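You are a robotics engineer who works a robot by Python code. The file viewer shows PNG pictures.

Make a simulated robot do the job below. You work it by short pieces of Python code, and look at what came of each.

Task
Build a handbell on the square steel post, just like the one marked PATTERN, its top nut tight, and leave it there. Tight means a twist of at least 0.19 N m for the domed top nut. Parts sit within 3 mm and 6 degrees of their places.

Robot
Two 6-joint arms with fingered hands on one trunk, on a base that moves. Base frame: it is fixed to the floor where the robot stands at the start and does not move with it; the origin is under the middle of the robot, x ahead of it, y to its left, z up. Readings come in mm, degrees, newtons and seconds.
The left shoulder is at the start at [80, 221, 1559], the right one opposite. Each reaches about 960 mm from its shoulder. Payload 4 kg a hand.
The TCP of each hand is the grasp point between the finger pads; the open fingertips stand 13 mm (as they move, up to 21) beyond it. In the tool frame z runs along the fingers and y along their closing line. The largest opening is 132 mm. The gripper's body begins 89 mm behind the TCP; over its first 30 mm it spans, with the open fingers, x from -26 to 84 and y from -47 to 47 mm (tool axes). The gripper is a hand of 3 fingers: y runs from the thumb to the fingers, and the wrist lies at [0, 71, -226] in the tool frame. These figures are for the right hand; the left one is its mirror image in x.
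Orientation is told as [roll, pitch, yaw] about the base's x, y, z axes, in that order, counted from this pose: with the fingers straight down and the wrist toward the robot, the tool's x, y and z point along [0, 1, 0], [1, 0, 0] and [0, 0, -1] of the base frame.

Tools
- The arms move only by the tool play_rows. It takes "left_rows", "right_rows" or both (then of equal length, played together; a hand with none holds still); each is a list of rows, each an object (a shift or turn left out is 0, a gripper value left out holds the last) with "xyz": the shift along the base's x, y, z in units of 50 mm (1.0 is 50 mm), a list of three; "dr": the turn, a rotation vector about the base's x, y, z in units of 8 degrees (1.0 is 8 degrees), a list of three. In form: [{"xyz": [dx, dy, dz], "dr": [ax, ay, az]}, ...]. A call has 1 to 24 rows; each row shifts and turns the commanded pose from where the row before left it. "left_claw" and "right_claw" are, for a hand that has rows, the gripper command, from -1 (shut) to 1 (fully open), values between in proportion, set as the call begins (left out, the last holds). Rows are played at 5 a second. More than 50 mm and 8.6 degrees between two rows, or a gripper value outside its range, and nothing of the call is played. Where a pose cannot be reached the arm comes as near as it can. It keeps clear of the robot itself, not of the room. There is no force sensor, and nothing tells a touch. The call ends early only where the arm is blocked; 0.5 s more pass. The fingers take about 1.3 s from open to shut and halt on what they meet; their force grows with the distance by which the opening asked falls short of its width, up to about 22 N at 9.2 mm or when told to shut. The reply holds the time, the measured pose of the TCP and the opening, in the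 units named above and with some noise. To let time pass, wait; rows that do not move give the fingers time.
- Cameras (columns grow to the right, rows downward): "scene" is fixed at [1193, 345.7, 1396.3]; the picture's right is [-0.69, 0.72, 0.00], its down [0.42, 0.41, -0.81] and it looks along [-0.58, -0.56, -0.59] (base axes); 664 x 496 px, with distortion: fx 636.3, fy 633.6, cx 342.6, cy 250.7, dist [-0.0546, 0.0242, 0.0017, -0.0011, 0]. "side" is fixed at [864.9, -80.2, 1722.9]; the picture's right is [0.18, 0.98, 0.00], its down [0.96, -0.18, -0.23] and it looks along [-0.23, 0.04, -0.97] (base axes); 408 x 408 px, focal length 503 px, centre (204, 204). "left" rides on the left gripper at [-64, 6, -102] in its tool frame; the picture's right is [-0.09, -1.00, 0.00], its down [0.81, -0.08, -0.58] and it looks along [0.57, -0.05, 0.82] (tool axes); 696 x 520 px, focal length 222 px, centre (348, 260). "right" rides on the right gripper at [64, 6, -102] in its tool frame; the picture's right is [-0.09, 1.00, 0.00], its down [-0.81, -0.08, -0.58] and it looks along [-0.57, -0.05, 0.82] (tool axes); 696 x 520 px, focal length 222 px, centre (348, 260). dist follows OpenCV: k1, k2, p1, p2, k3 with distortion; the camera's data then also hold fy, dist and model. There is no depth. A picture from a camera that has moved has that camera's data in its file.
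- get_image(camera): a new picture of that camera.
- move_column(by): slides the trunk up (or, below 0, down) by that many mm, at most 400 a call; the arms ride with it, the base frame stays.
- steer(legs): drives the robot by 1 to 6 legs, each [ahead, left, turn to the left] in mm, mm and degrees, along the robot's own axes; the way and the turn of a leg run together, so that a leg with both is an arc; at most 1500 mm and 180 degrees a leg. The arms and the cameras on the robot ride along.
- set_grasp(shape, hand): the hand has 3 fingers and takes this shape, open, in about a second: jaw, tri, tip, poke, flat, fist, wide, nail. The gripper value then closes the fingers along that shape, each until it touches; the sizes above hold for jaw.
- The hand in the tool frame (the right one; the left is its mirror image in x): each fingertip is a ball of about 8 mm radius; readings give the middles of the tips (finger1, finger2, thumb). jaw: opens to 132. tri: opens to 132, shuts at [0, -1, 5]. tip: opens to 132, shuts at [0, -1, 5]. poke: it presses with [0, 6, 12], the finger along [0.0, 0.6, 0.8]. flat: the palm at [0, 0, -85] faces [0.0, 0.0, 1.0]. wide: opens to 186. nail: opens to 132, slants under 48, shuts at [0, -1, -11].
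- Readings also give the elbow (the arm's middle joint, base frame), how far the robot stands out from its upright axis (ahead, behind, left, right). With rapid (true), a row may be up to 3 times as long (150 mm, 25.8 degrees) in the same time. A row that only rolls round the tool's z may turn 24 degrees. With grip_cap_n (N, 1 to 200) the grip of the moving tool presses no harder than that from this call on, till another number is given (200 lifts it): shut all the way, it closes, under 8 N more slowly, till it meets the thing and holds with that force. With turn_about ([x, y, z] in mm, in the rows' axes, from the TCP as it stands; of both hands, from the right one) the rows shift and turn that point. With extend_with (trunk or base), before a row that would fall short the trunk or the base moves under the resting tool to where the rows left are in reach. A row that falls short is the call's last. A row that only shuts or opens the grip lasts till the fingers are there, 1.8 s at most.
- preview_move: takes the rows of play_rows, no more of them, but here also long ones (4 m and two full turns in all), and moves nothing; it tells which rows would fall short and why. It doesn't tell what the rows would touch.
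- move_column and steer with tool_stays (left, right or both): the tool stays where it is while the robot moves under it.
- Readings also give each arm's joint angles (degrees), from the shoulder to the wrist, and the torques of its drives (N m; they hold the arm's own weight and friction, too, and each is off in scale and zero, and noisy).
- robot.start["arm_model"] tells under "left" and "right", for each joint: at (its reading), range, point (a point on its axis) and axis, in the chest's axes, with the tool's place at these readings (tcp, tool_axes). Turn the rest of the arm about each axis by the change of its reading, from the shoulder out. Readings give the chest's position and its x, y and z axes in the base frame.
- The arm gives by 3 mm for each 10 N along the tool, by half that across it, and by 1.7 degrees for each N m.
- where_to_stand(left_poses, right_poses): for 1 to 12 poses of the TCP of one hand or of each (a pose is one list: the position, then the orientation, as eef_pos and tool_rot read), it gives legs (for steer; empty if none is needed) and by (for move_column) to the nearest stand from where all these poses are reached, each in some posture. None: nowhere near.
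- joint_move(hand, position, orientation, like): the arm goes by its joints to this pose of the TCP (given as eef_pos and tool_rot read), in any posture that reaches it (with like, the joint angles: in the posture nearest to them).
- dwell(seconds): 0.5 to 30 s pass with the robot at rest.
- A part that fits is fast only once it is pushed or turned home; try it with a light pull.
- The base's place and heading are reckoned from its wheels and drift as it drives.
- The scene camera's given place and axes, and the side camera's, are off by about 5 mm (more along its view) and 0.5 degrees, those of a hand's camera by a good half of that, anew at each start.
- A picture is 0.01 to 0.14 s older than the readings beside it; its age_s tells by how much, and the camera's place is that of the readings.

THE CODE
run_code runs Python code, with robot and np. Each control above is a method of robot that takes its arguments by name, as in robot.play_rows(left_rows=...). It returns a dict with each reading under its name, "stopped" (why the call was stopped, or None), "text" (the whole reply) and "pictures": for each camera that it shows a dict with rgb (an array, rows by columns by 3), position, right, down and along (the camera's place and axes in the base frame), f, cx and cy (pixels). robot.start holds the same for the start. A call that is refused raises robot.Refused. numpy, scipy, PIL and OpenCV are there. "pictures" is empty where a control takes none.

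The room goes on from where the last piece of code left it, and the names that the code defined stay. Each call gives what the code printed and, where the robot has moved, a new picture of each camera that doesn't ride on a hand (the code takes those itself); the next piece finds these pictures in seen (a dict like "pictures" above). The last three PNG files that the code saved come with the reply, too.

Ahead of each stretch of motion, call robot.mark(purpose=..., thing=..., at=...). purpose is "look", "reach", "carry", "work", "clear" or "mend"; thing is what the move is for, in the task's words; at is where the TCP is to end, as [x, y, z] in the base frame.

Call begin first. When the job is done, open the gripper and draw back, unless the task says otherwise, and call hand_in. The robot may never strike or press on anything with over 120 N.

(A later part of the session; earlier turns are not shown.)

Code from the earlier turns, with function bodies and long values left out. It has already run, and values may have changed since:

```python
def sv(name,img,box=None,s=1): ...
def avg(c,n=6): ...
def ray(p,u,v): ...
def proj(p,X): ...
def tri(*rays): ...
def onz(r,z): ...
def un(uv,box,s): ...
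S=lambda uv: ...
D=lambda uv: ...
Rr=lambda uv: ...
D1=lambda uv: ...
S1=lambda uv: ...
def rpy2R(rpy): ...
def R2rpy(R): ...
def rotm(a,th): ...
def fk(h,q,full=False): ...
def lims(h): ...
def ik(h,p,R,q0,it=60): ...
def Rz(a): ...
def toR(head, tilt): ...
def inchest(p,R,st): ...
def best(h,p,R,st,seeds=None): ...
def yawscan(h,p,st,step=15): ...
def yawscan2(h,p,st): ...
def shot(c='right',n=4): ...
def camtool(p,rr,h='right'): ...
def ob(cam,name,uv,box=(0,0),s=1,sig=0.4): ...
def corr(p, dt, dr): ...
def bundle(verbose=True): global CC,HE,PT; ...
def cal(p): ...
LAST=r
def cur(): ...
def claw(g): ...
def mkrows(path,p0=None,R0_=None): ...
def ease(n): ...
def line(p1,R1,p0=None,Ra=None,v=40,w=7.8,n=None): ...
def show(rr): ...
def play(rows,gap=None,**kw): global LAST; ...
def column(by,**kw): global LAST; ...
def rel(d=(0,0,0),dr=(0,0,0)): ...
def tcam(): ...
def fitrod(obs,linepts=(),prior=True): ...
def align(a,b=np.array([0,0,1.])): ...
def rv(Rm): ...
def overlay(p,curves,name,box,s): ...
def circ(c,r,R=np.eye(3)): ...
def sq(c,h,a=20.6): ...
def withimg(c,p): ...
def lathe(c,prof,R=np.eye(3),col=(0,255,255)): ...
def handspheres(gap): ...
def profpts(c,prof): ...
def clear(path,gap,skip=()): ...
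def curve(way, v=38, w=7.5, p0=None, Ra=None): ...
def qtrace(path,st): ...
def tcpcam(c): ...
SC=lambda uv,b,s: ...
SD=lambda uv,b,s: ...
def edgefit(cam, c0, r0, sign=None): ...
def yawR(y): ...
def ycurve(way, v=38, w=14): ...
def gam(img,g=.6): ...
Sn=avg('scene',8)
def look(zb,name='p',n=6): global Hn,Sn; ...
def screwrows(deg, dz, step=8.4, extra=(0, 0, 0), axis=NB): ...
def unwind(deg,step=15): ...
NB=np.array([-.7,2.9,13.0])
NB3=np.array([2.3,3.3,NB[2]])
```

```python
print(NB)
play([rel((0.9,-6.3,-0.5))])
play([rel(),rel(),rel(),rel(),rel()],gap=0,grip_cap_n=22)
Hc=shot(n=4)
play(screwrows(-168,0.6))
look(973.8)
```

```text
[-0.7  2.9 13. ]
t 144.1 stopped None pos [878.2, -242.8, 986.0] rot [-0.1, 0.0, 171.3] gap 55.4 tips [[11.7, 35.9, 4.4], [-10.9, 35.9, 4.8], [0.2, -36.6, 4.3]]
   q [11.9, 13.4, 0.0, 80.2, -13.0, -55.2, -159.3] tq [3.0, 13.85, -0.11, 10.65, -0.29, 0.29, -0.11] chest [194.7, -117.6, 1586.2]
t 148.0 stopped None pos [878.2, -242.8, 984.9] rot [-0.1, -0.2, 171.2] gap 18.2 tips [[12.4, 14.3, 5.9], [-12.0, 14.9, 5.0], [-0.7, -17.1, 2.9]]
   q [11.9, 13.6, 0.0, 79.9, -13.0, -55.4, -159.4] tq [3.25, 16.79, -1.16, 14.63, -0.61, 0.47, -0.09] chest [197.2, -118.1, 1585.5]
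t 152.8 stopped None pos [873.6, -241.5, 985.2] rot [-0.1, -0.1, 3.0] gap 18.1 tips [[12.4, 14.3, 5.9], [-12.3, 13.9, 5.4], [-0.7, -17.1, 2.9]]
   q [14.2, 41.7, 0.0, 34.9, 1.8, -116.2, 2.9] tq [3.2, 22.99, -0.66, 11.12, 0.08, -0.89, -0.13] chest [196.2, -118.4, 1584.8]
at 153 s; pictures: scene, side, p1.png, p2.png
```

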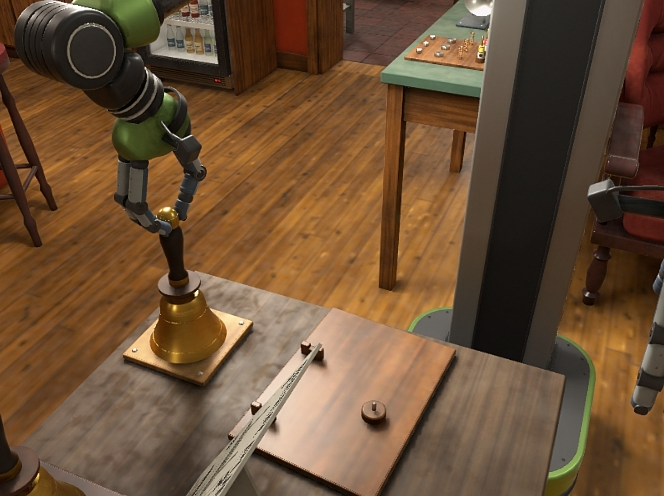

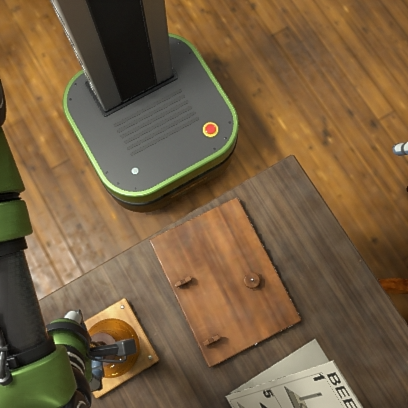

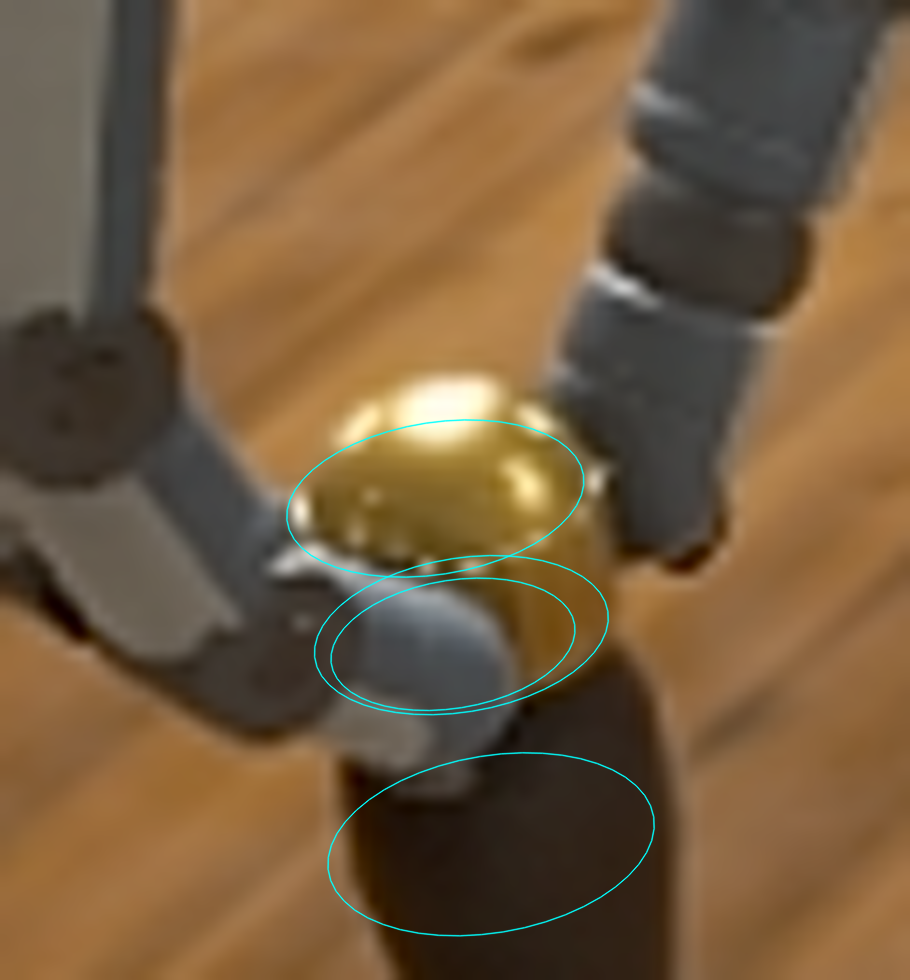

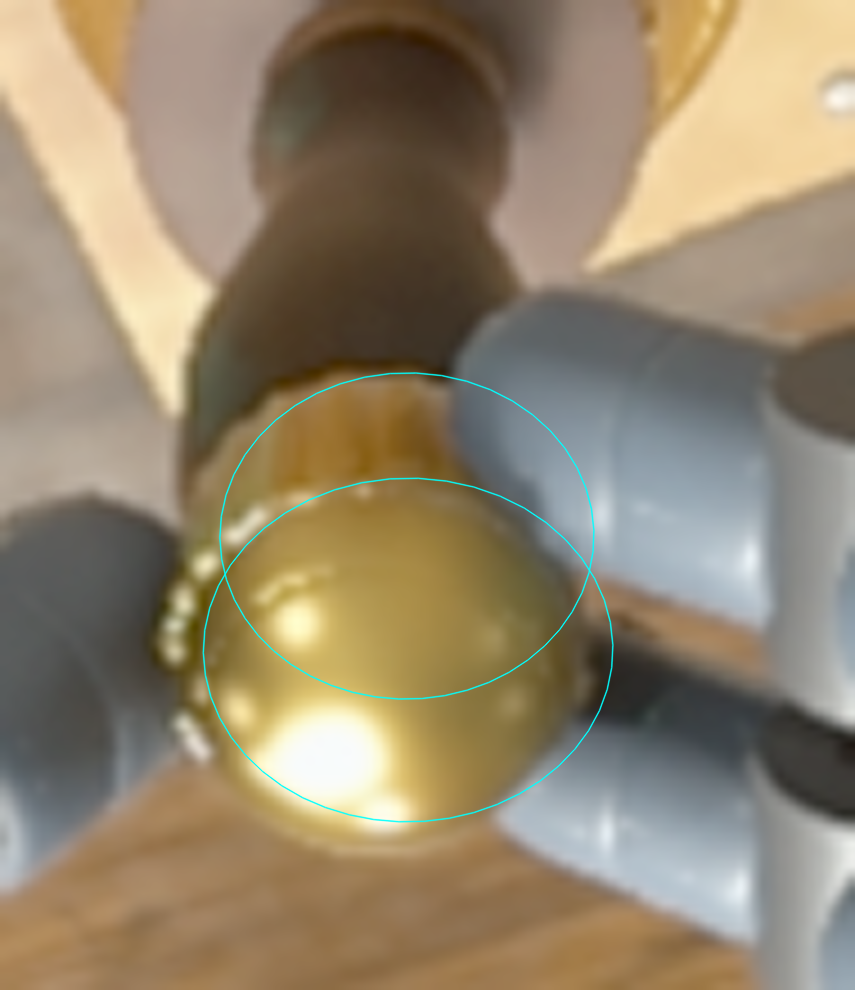

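```python
Hm=Hn
play(screwrows(-162,0.6,axis=np.array([-0.5,1.5,13])))
look(973.2)
```

```text
t 157.9 stopped None pos [875.3, -241.8, 985.6] rot [-0.6, -0.1, -158.6] gap 17.8 tips [[11.9, 14.4, 5.2], [-12.3, 13.9, 5.4], [-0.7, -17.1, 2.9]]
   q [16.3, 13.2, 0.0, 80.5, 14.0, -55.8, 158.6] tq [3.13, 18.79, -1.75, 15.99, 0.25, 0.61, 0.08] chest [196.0, -120.0, 1584.2]
at 158 s; pictures: scene, side, p1.png, p2.png
```

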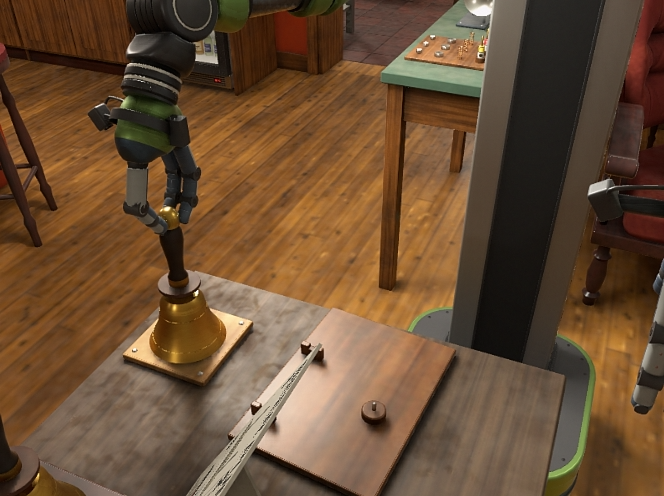

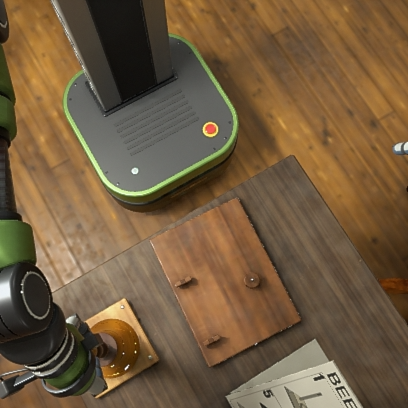

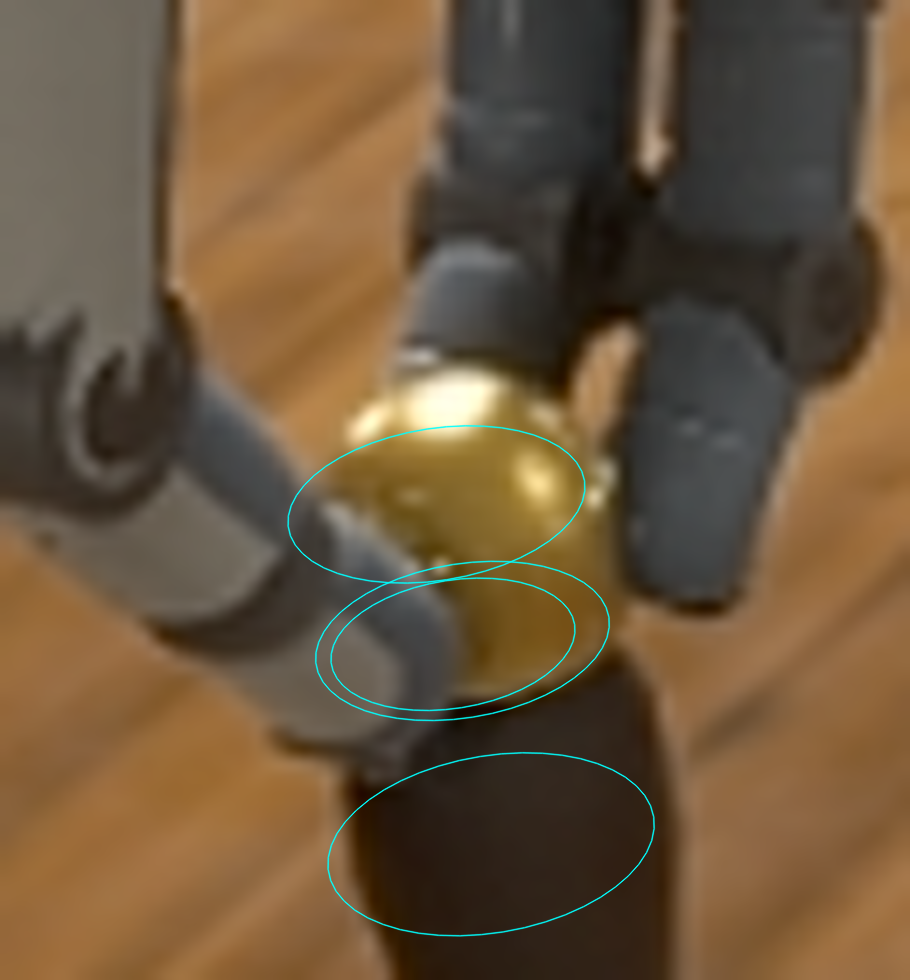

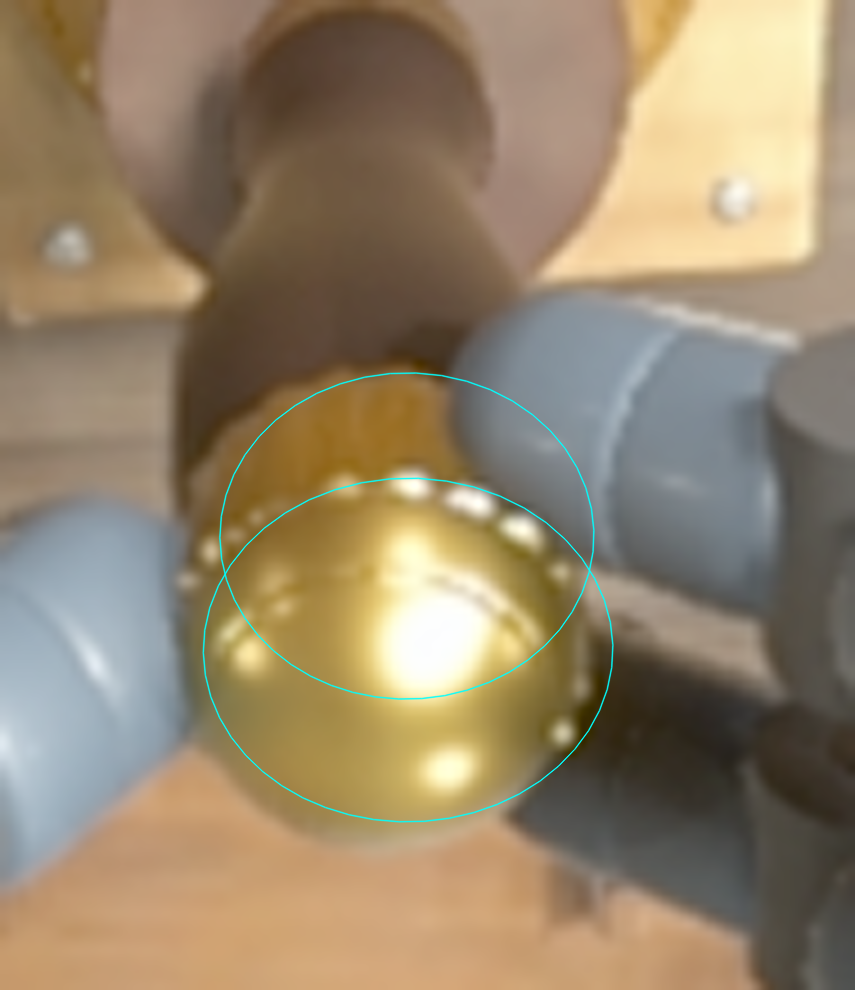

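```python
He=Hn;Se=Sn
# torque samples at rest, still gripping
from PIL import Image
play([rel()],gap=56)
look(974.4,n=10)
S4=Sn;H4=Hn
```

```text
t 160.1 stopped None pos [875.6, -240.6, 987.2] rot [-0.5, 0.0, -158.7] gap 55.7 tips [[12.1, 35.7, 4.9], [-12.6, 36.3, 4.5], [0.1, -36.9, 3.8]]
   q [16.3, 13.3, 0.0, 80.6, 14.1, -55.9, 158.6] tq [3.36, 14.17, -0.67, 10.71, 0.09, 0.2, -0.19] chest [194.9, -117.9, 1585.4]
at 160 s; pictures: scene, side, p1.png, p2.png
```

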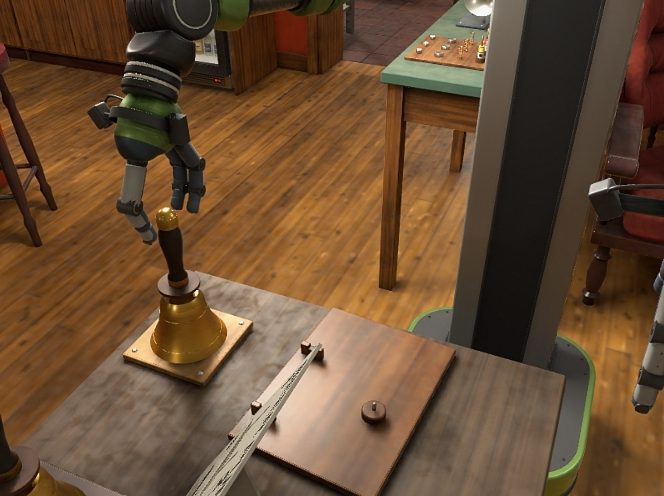

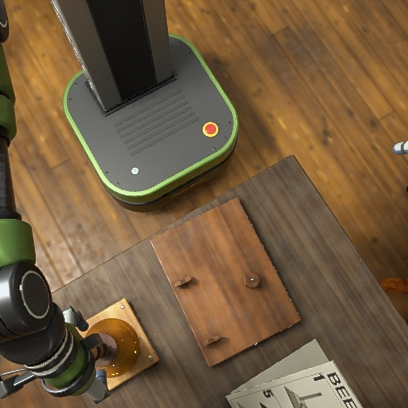

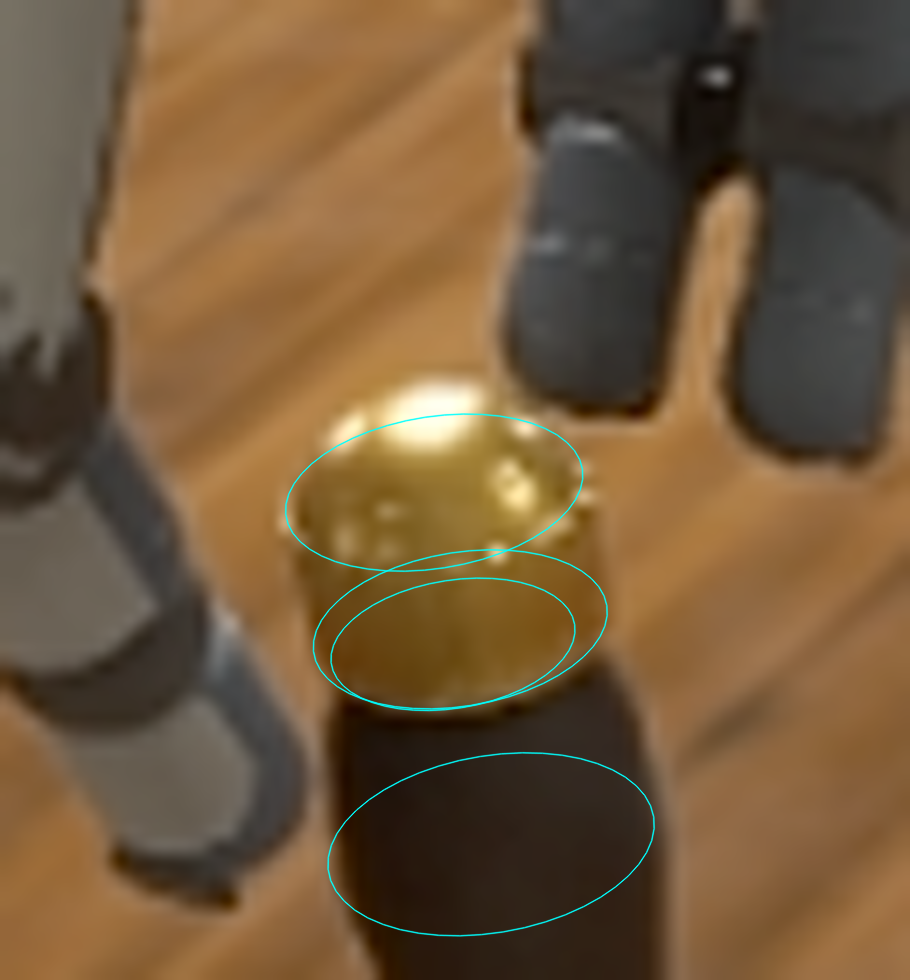

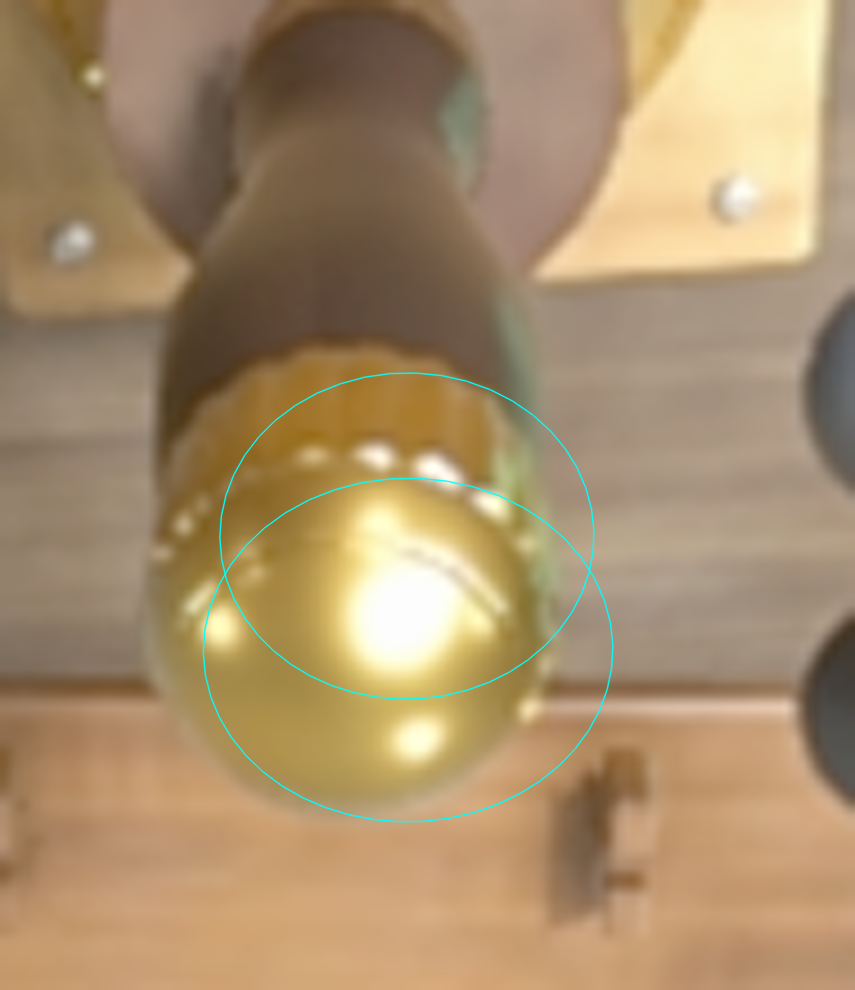

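```python
play(unwind(322,15)+[rel((2.9,-1.9,-1.0),(0,0,8))])
play([rel(),rel(),rel(),rel(),rel()],gap=0,grip_cap_n=22)
Hc=shot(n=6)
tq0=LAST['right_joint torques']
play(screwrows(-168,0.5,axis=np.array([-0.3,2.0,13])))
look(973.2)
```

```text
t 165.3 stopped None pos [878.7, -242.3, 985.5] rot [0.1, -0.5, 171.3] gap 55.7 tips [[12.1, 35.7, 4.9], [-12.6, 36.3, 4.5], [0.1, -36.9, 3.8]]
   q [11.9, 13.9, 0.0, 79.5, -12.9, -55.7, -159.6] tq [3.31, 13.86, -1.25, 10.92, -0.29, 0.21, -0.08] chest [195.2, -117.8, 1585.4]
t 168.5 stopped None pos [878.8, -242.0, 985.1] rot [0.0, -0.6, 171.3] gap 17.1 tips [[12.3, 16.3, 5.0], [-12.1, 17.3, 4.8], [0.2, -13.6, 2.8]]
   q [11.9, 13.9, 0.0, 79.5, -12.8, -55.7, -159.6] tq [3.24, 15.49, -0.69, 12.3, -0.49, 0.25, -0.13] chest [195.4, -117.8, 1585.4]
t 173.1 stopped None pos [874.1, -246.8, 988.9] rot [-0.5, -0.1, 2.9] gap 12.6 tips [[12.5, 19.8, 6.3], [-11.7, -1.5, -1.3], [0.2, -5.8, -0.8]]
   q [14.4, 42.3, 0.0, 34.2, 1.4, -116.2, 3.0] tq [-1.74, 18.81, -0.94, 8.93, 2.92, 0.56, -1.09] chest [192.4, -119.4, 1586.0]
at 173 s; pictures: scene, side, p1.png, p2.png
```

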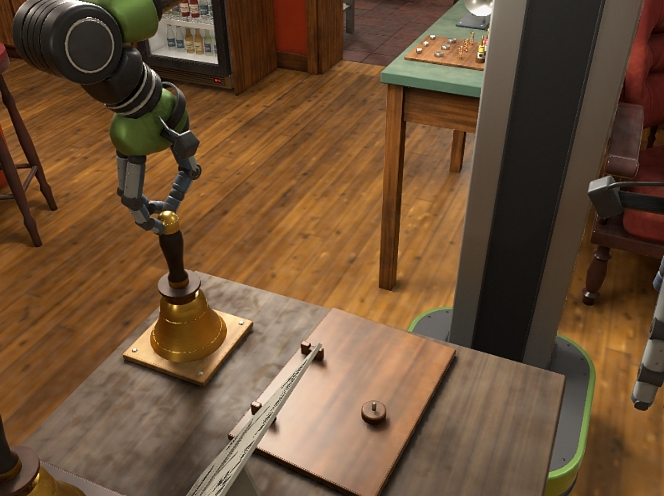

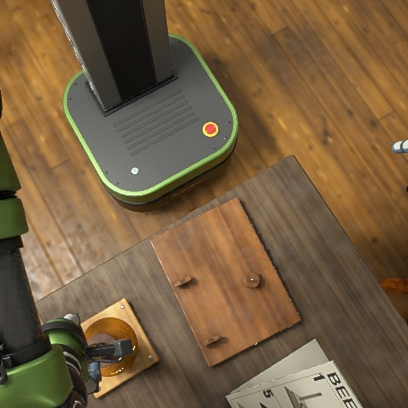

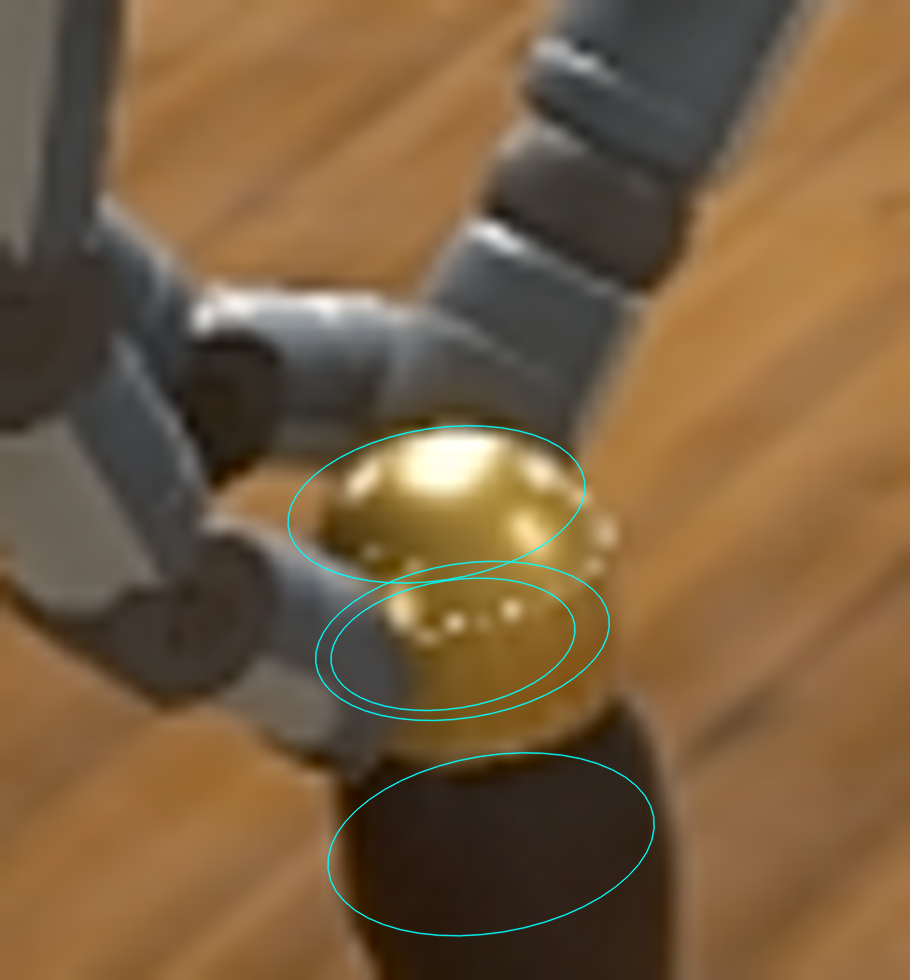

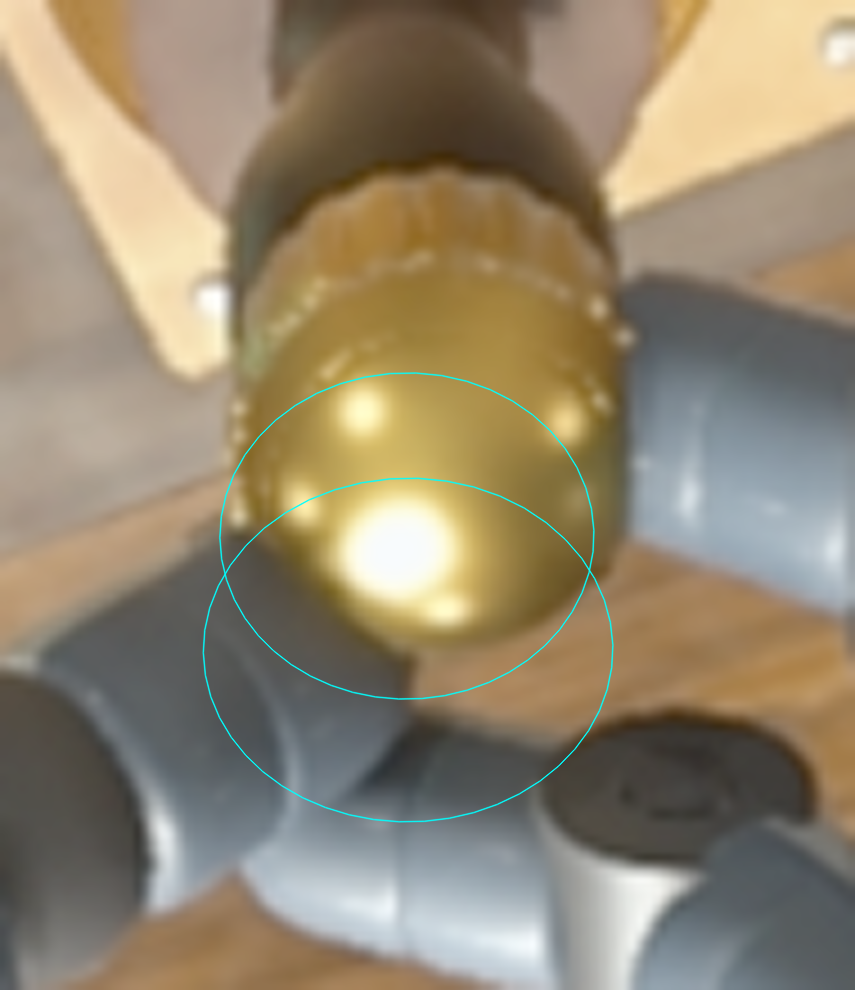

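```python
H5=Hn;S5=Sn
play([rel()],gap=56)
look(973.2,n=10)
S5r=Sn;H5r=Hn
```

```text
t 174.5 stopped None pos [874.5, -242.4, 986.2] rot [-0.4, -0.2, 3.4] gap 56.4 tips [[12.4, 35.8, 4.6], [-11.3, 36.2, 4.9], [-0.3, -38.1, 4.1]]
   q [14.2, 42.2, 0.0, 34.0, 1.5, -115.6, 2.8] tq [3.52, 20.84, -0.54, 9.6, -0.28, -0.47, 0.0] chest [195.9, -117.6, 1584.6]
at 175 s; pictures: scene, side, p1.png, p2.png
```

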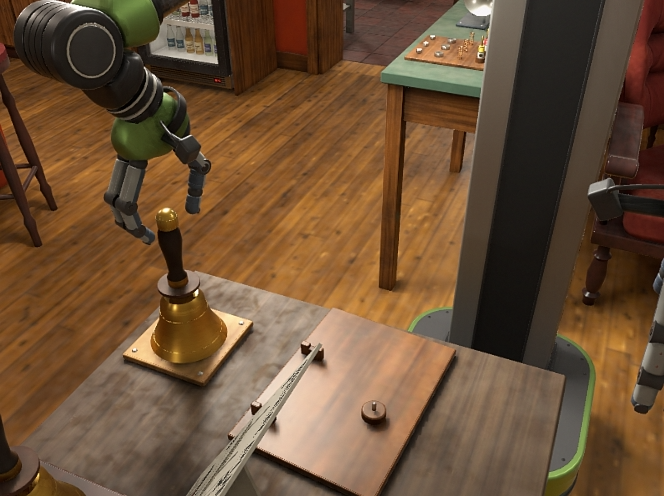

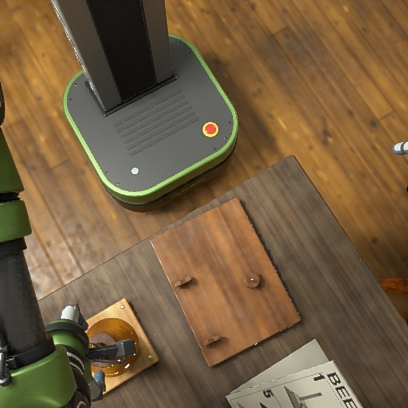

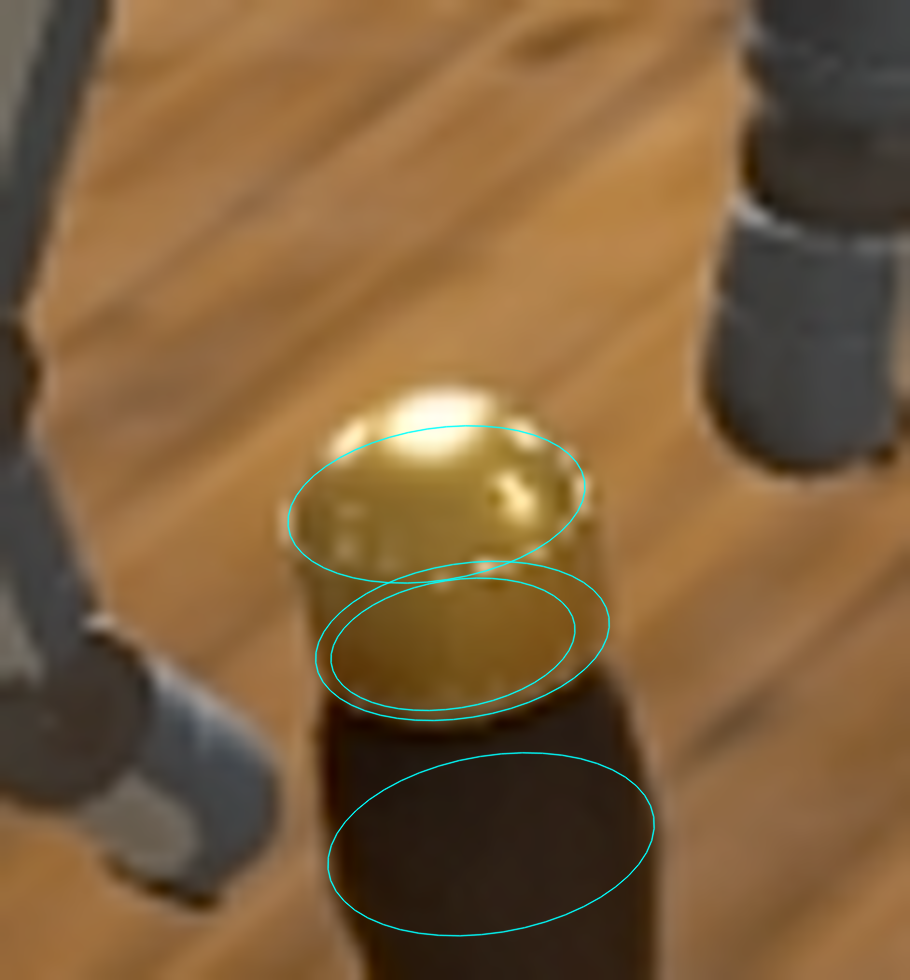

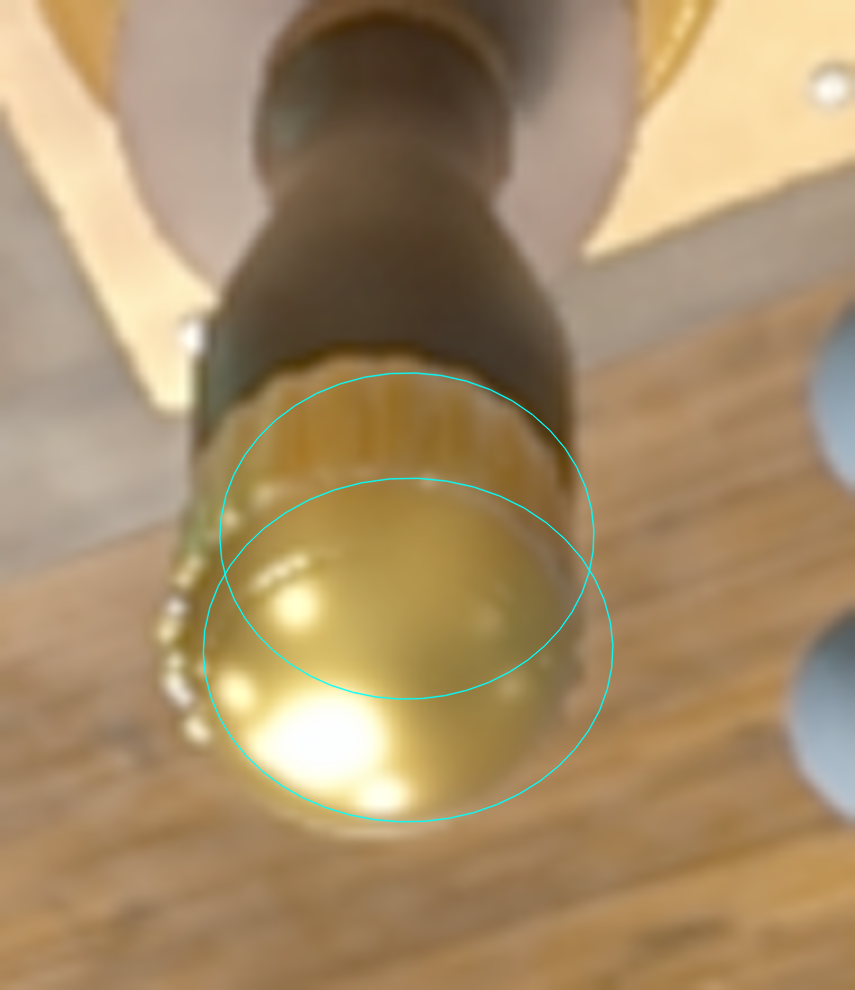

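```python
am=robot.start['arm_model']['right']
print(am)
r=robot.get_image(camera='right')
print([k for k in r.keys()])
print(r.get('right_joint torques'), r.get('time'))
```

```text
{'at': [0.0, 38.63, 0.0, 37.54, -0.01, -116.02, 0.0], 'range': [[-107.0, 107.0], [-66.0, 124.0], [0.0, 0.0], [2.0, 147.0], [-164.0, 164.0], [-115.0, 115.0], [-172.0, 172.0]], 'point': [[73.6, -220.7, 104.1], [74.0, -220.7, 0.4], [144.6, -220.7, -87.2], [338.8, -220.7, -267.8], [436.2, -220.7, -330.4], [662.3, -220.8, -385.2], [617.6, -220.8, -439.1]], 'axis': [[0.0038, -0.0001, -1.0], [-0.0001, -1.0, 0.0001], [0.0, 0.0, 0.0], [-0.0001, -1.0, 0.0001], [0.9719, -0.0001, -0.2354], [0.0, -1.0, 0.0002], [-0.6379, -0.0001, -0.7702]], 'slides': [False, False, False, False, False, False, False], 'tcp': [593.0, -220.8, -611.2], 'tool_axes': [[0.0, 1.0, -0.0002], [1.0, 0.0, 0.0064], [0.0064, -0.0002, -1.0]]}
['stopped', 'text', 'taken', 'pictures']
None None
at 175 s; pictures: none, as the robot has not moved
```

```python
from scipy.spatial.transform import Rotation as Rot
def wrist_axes(q):
    at=np.array(am['at']); P=np.array(am['point'],float); A=np.array(am['axis'],float)
    Rt=np.eye(3); tt=np.zeros(3); ax=[];pt=[]
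    for i in range(7):
        a=Rt@A[i]; p=Rt@P[i]+tt; ax.append(a); pt.append(p)
        if np.linalg.norm(A[i])>.5:
            Ri=Rot.from_rotvec(a/np.linalg.norm(a)*np.radians(q[i]-at[i])).as_matrix()
            Rt=Ri@Rt; tt=Ri@(tt-p)+p
    tcp=Rt@np.array(am['tcp'])+tt; TA=Rt@np.array(am['tool_axes']).T
    return np.array(ax),np.array(pt),tcp,TA
def twist(q,tq,nut=(0,2,5)):
    ax,pt,tcp,TA=wrist_axes(q)
    M=np.linalg.solve(ax[4:7],np.array(tq)[4:7])   # moment about wrist centre
    r=tcp+TA@np.array(nut,float)-pt[5]; rh=r/np.linalg.norm(r)
    return M@rh/(TA[:,2]@rh), (TA.T@np.cross(M,r/1000)/(np.linalg.norm(r)/1000)**2)
def sample(n=5):
    global LAST
    Q=[];T=[];F=[];Y=[]
    for i in range(n):
        LAST=robot.dwell(seconds=0.5)
        Q.append(LAST['right_joint angles']);T.append(LAST['right_joint torques']);F.append(LAST['right_fingertips']);Y.append(LAST['right_eef_pos']+LAST['right_tool_rot'])
    Q=np.array(Q);T=np.array(T); tw=[twist(q,t)[0] for q,t in zip(Q,T)]
    np.set_printoptions(precision=3,suppress=True)
    print('pose',np.mean(Y,0).round(2),'tips',np.mean(F,0).round(1).tolist())
    print(' tq',T.mean(0).round(2),'sd',T.std(0).round(2),'twist %.3f +- %.3f'%(np.mean(tw),np.std(tw)/np.sqrt(n-1)),'F',twist(Q.mean(0),T.mean(0))[1].round(1))
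    return dict(q=Q.mean(0),tq=T.mean(0),tw=np.mean(tw),pose=np.mean(Y,0))
for nm,q,t in [('s3',[14.0,42.0,0,34.3,2.0,-116.1,3.0],[1.37,19.65,-1.17,9.08,0.6,-0.73,-0.16]),('s4',[14.2,41.7,0,34.9,1.8,-116.2,2.9],[3.2,22.99,-0.66,11.12,0.08,-0.89,-0.13]),('s5',[14.4,42.3,0,34.2,1.4,-116.2,3.0],[-1.74,18.81,-0.94,8.93,2.92,0.56,-1.09])]:
    print(nm,twist(q,t))
B0=sample(6)
robot.mark(purpose='work',thing='domed top nut',at=[875,-241,985])
play([rel((0.3,1.3,-0.7)),rel(),rel(),rel(),rel()],gap=0,grip_cap_n=22)
B1=sample(5)
look(973.1); G0=Hn
```

```text
s3 (np.float64(0.07508458090288647), array([ 2.37, -3.03, -0.9 ]))
s4 (np.float64(-0.13258937888053343), array([ 0.14, -3.55, -1.06]))
s5 (np.float64(0.09292310374643606), array([12.27,  1.66,  0.49]))
pose [ 874.38 -242.32  986.32   -0.4    -0.2     3.4 ] tips [[12.4, 35.8, 4.6], [-11.3, 36.2, 4.9], [-0.3, -38.1, 4.1]]
 tq [ 3.34 20.83 -0.72  9.06 -0.05 -0.48 -0.08] sd [0.32 0.29 0.1  0.26 0.05 0.09 0.06] twist -0.129 +- 0.022 F [-0.3 -1.9 -0.6]
t 179.1 stopped None pos [874.6, -242.5, 986.0] rot [-0.4, -0.4, 3.4] gap 14.2 tips [[11.8, 17.8, 4.9], [-11.6, 16.0, 5.7], [-0.4, -17.8, 5.8]]
   q [14.1, 42.6, 0.0, 33.1, 1.6, -115.2, 2.9] tq [2.76, 19.57, -0.63, 7.2, 0.36, -0.12, -0.3] chest [195.4, -119.0, 1585.6]
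pose [ 877.58 -245.12  986.94   -0.1    -0.5     3.36] tips [[11.7, 11.0, 4.6], [-12.2, -4.1, -0.3], [-0.2, 4.1, -3.4]]
 tq [-1.42 15.28 -0.68  5.24  2.61 -0.69 -0.78] sd [2.41 3.1  0.29 1.86 1.38 1.02 0.42] twist 0.280 +- 0.124 F [10.8 -3.2 -1. ]
at 182 s; pictures: scene, side, p1.png, p2.png
```

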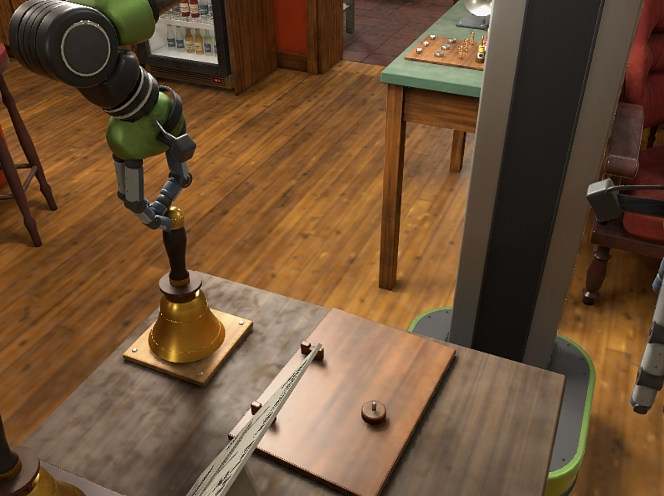

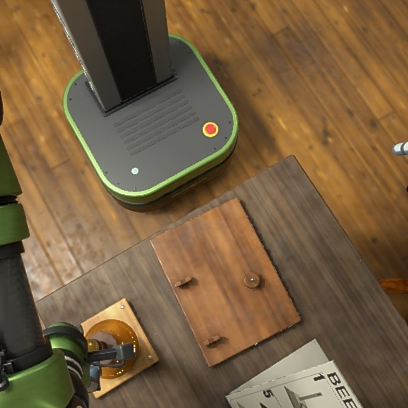

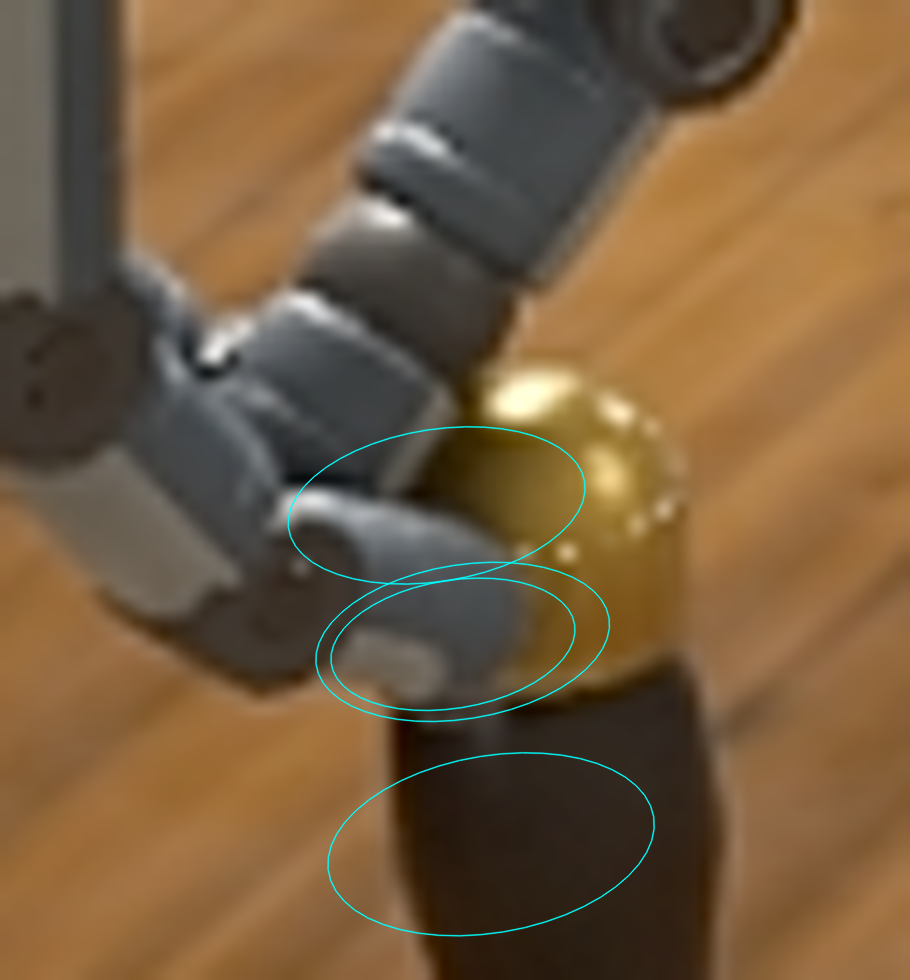

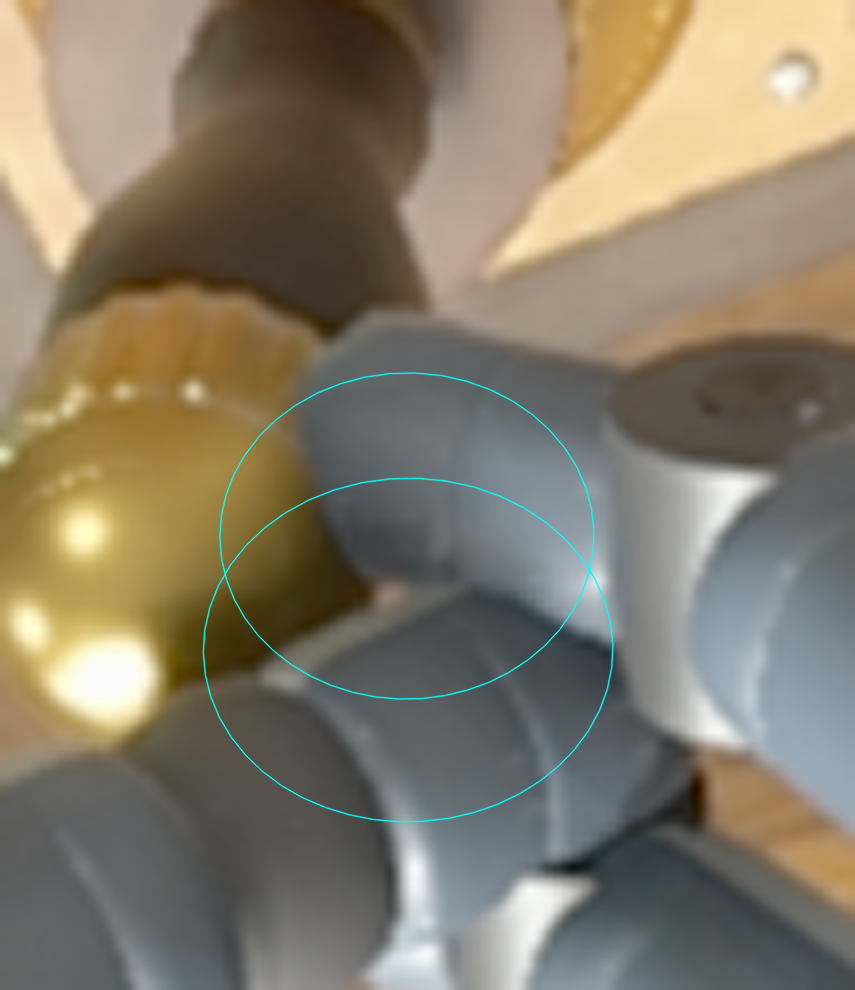

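```python
play([rel()],gap=56)
look(973.2,n=10)
S6r=Sn;H6r=Hn
```

```text
t 187.0 stopped None pos [895.1, -241.8, 997.1] rot [0.0, -1.6, 3.1] gap 43.7 tips [[11.9, 34.4, 6.6], [-12.0, 36.2, 4.7], [0.2, -12.9, -2.6]]
   q [14.4, 44.0, 0.0, 33.1, 1.7, -115.2, 2.7] tq [-0.66, -11.22, -0.9, -15.26, 1.74, -5.69, -0.53] chest [201.6, -117.8, 1585.0]
at 189 s; pictures: scene, side, p1.png, p2.png
```

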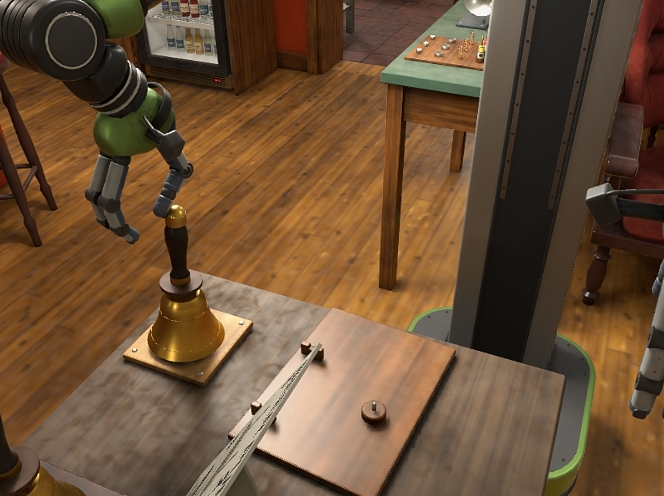

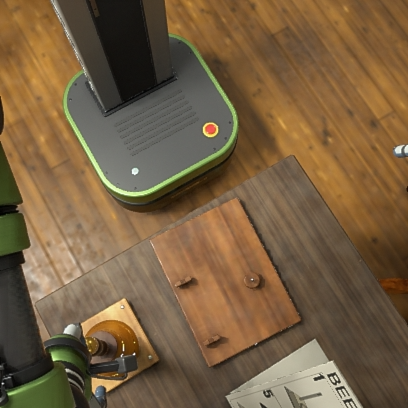

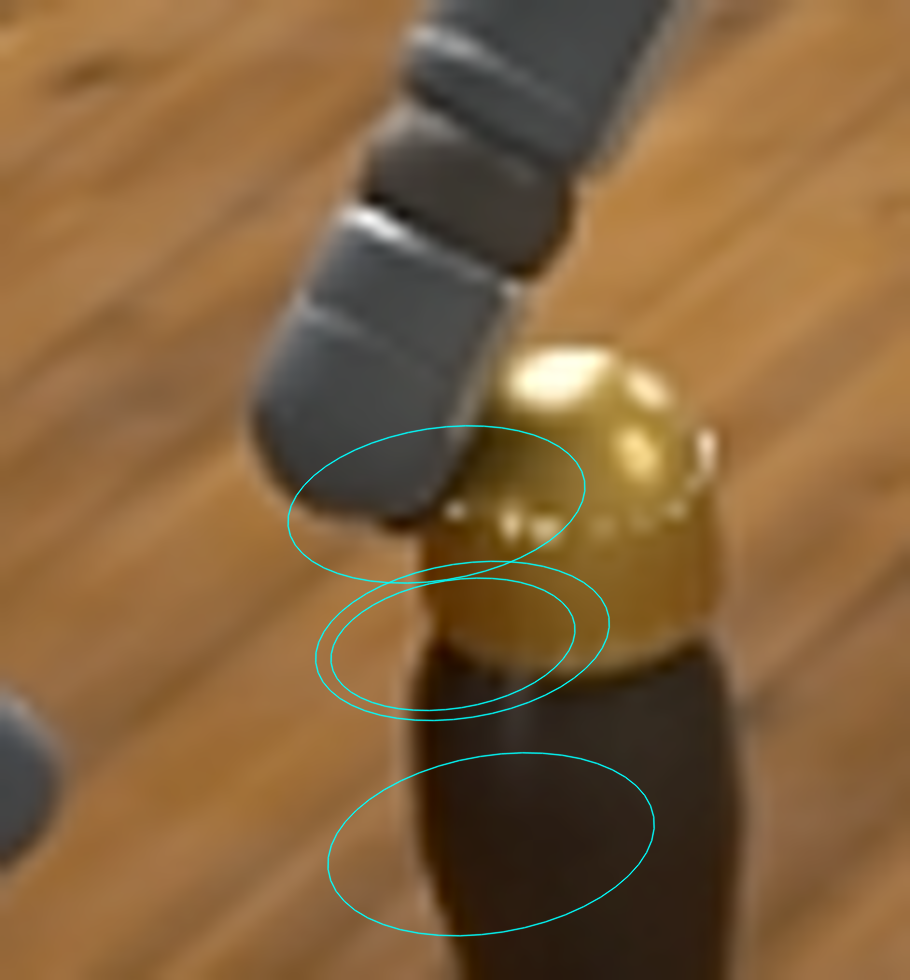

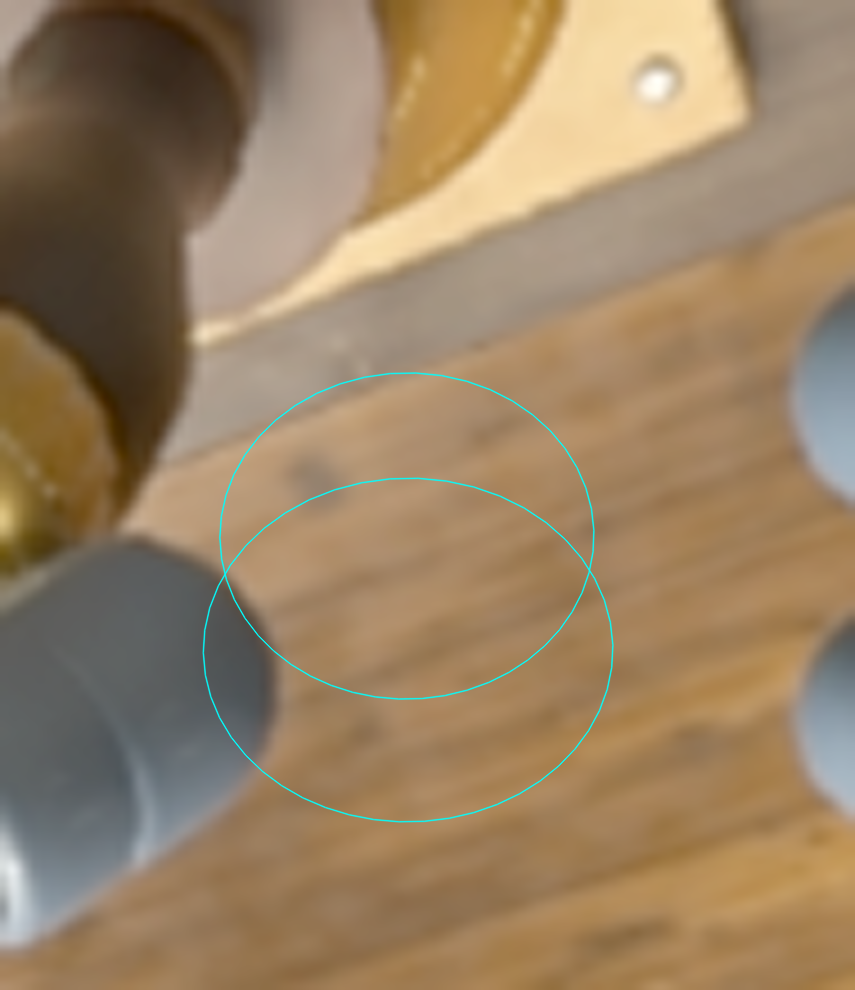

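```python
for rows in ([rel((14,-1,5)),rel((14,-1,6)),rel((12,-1,8)),rel((5,0,10)),rel((0,0,8))],
             [rel((14,-1,5),(0,0,-6)),rel((14,-1,6),(0,0,-6)),rel((12,-1,8),(0,0,-6)),rel((5,0,10),(0,0,-6)),rel((0,0,8),(0,0,-6))],
             [rel((14,-1,5),(0,-1,0)),rel((14,-1,6),(0,-1,0)),rel((12,-1,8),(0,-1,0)),rel((5,0,10),(0,-1,0)),rel((0,0,8),(0,-1,0))]):
    r=robot.preview_move(right_rows=rows); print(r['text'][:900]); print('--')
print(LAST['text'][:1500])
```

```text
right hand would fall short: row 2, 3 (row 2: the arm is stretched; short by 13.0 mm and 0.0 degrees; no clear posture reaches the last pose from here; it does with the base 600.0 mm ahead and 0.0 to the left; it does with the tool turned by [22.0, -20.0, 0.0] degrees about the base axes; with extend_with the robot looks for a place from which the rows are in reach)
right fingertips at the last pose, as now bent (base frame): [[954.0, -231.0, 1016.0], [956.0, -254.0, 1017.0], [906.0, -245.0, 1025.0]]
--
right hand would fall short: row 2, 3 (row 2: the arm is stretched; short by 11.0 mm and 4.0 degrees; no clear posture reaches the last pose from here; it does with the base 318.0 mm ahead and -318.0 to the left; it does with the tool turned by [5.0, -14.0, 0.0] degrees about the base axes; with extend_with the robot looks for a place from which the rows are in reach)
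right fingertips at the last pose, as now bent (base frame): [[956.0, -250.0, 1016.0], [946.0, -271.0, 1017.0], [908.0, -239.0, 1025.0]]
--
right hand would fall short: row 3 (row 3: the arm is stretched; short by 8.0 mm and 0.0 degrees; another posture of the arm reaches the last pose; with extend_with the robot looks for a place from which the rows are in reach)
right fingertips at the last pose, as now bent (base frame): [[954.0, -231.0, 1019.0], [956.0, -254.0, 1021.0], [906.0, -245.0, 1024.0]]
--
time: 187.0
left_eef_pos: [746.9, 281.8, 1039.1]
left_tool_rot: [0.2, 0.4, 20.1]
left_finger_gap: 131.9
left_shape: jaw
left_fingertips: [[-11.7, 74.2, 3.8], [11.9, 73.9, 4.2], [-0.1, -74.6, 3.6]]
left_joint angles: [-2.9, 51.9, 0.0, 25.2, 2.1, -116.9, 3.2]
left_joint torques: [-0.39, 21.61, -1.24, 6.88, 0.22, -0.6, -0.05]
left_elbow: [494.8, 208.8, 1384.2]
right_eef_pos: [895.1, -241.8, 997.1]
right_tool_rot: [0.0, -1.6, 3.1]
right_finger_gap: 43.7
right_shape: jaw
right_fingertips: [[11.9, 34.4, 6.6], [-12.0, 36.2, 4.7], [0.2, -12.9, -2.6]]
right_joint angles: [14.4, 44.0, 0.0, 33.1, 1.7, -115.2, 2.7]
right_joint torques: [-0.66, -11.22, -0.9, -15.26, 1.74, -5.69, -0.53]
right_elbow: [625.0, -271.8, 1347.0]
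right joints allow a turn about the tool's z of: [170.0, -170.0]
trunk travel left (down, up): [-839.0, 1.0]
robot x, y, heading: [189.1, -115.6, 20.0]
stands out: [788.0, 290.0, 293.0, 427.0]
chest position: [201.6, -117.8, 1585.0]
chest axes: [[0.9397, 0.3418, -0.0077], [-0.3418, 0.9398, 0.0019], [0.0079, 0.0009, 1.0]]
at 191 s; pictures: scene, side
```

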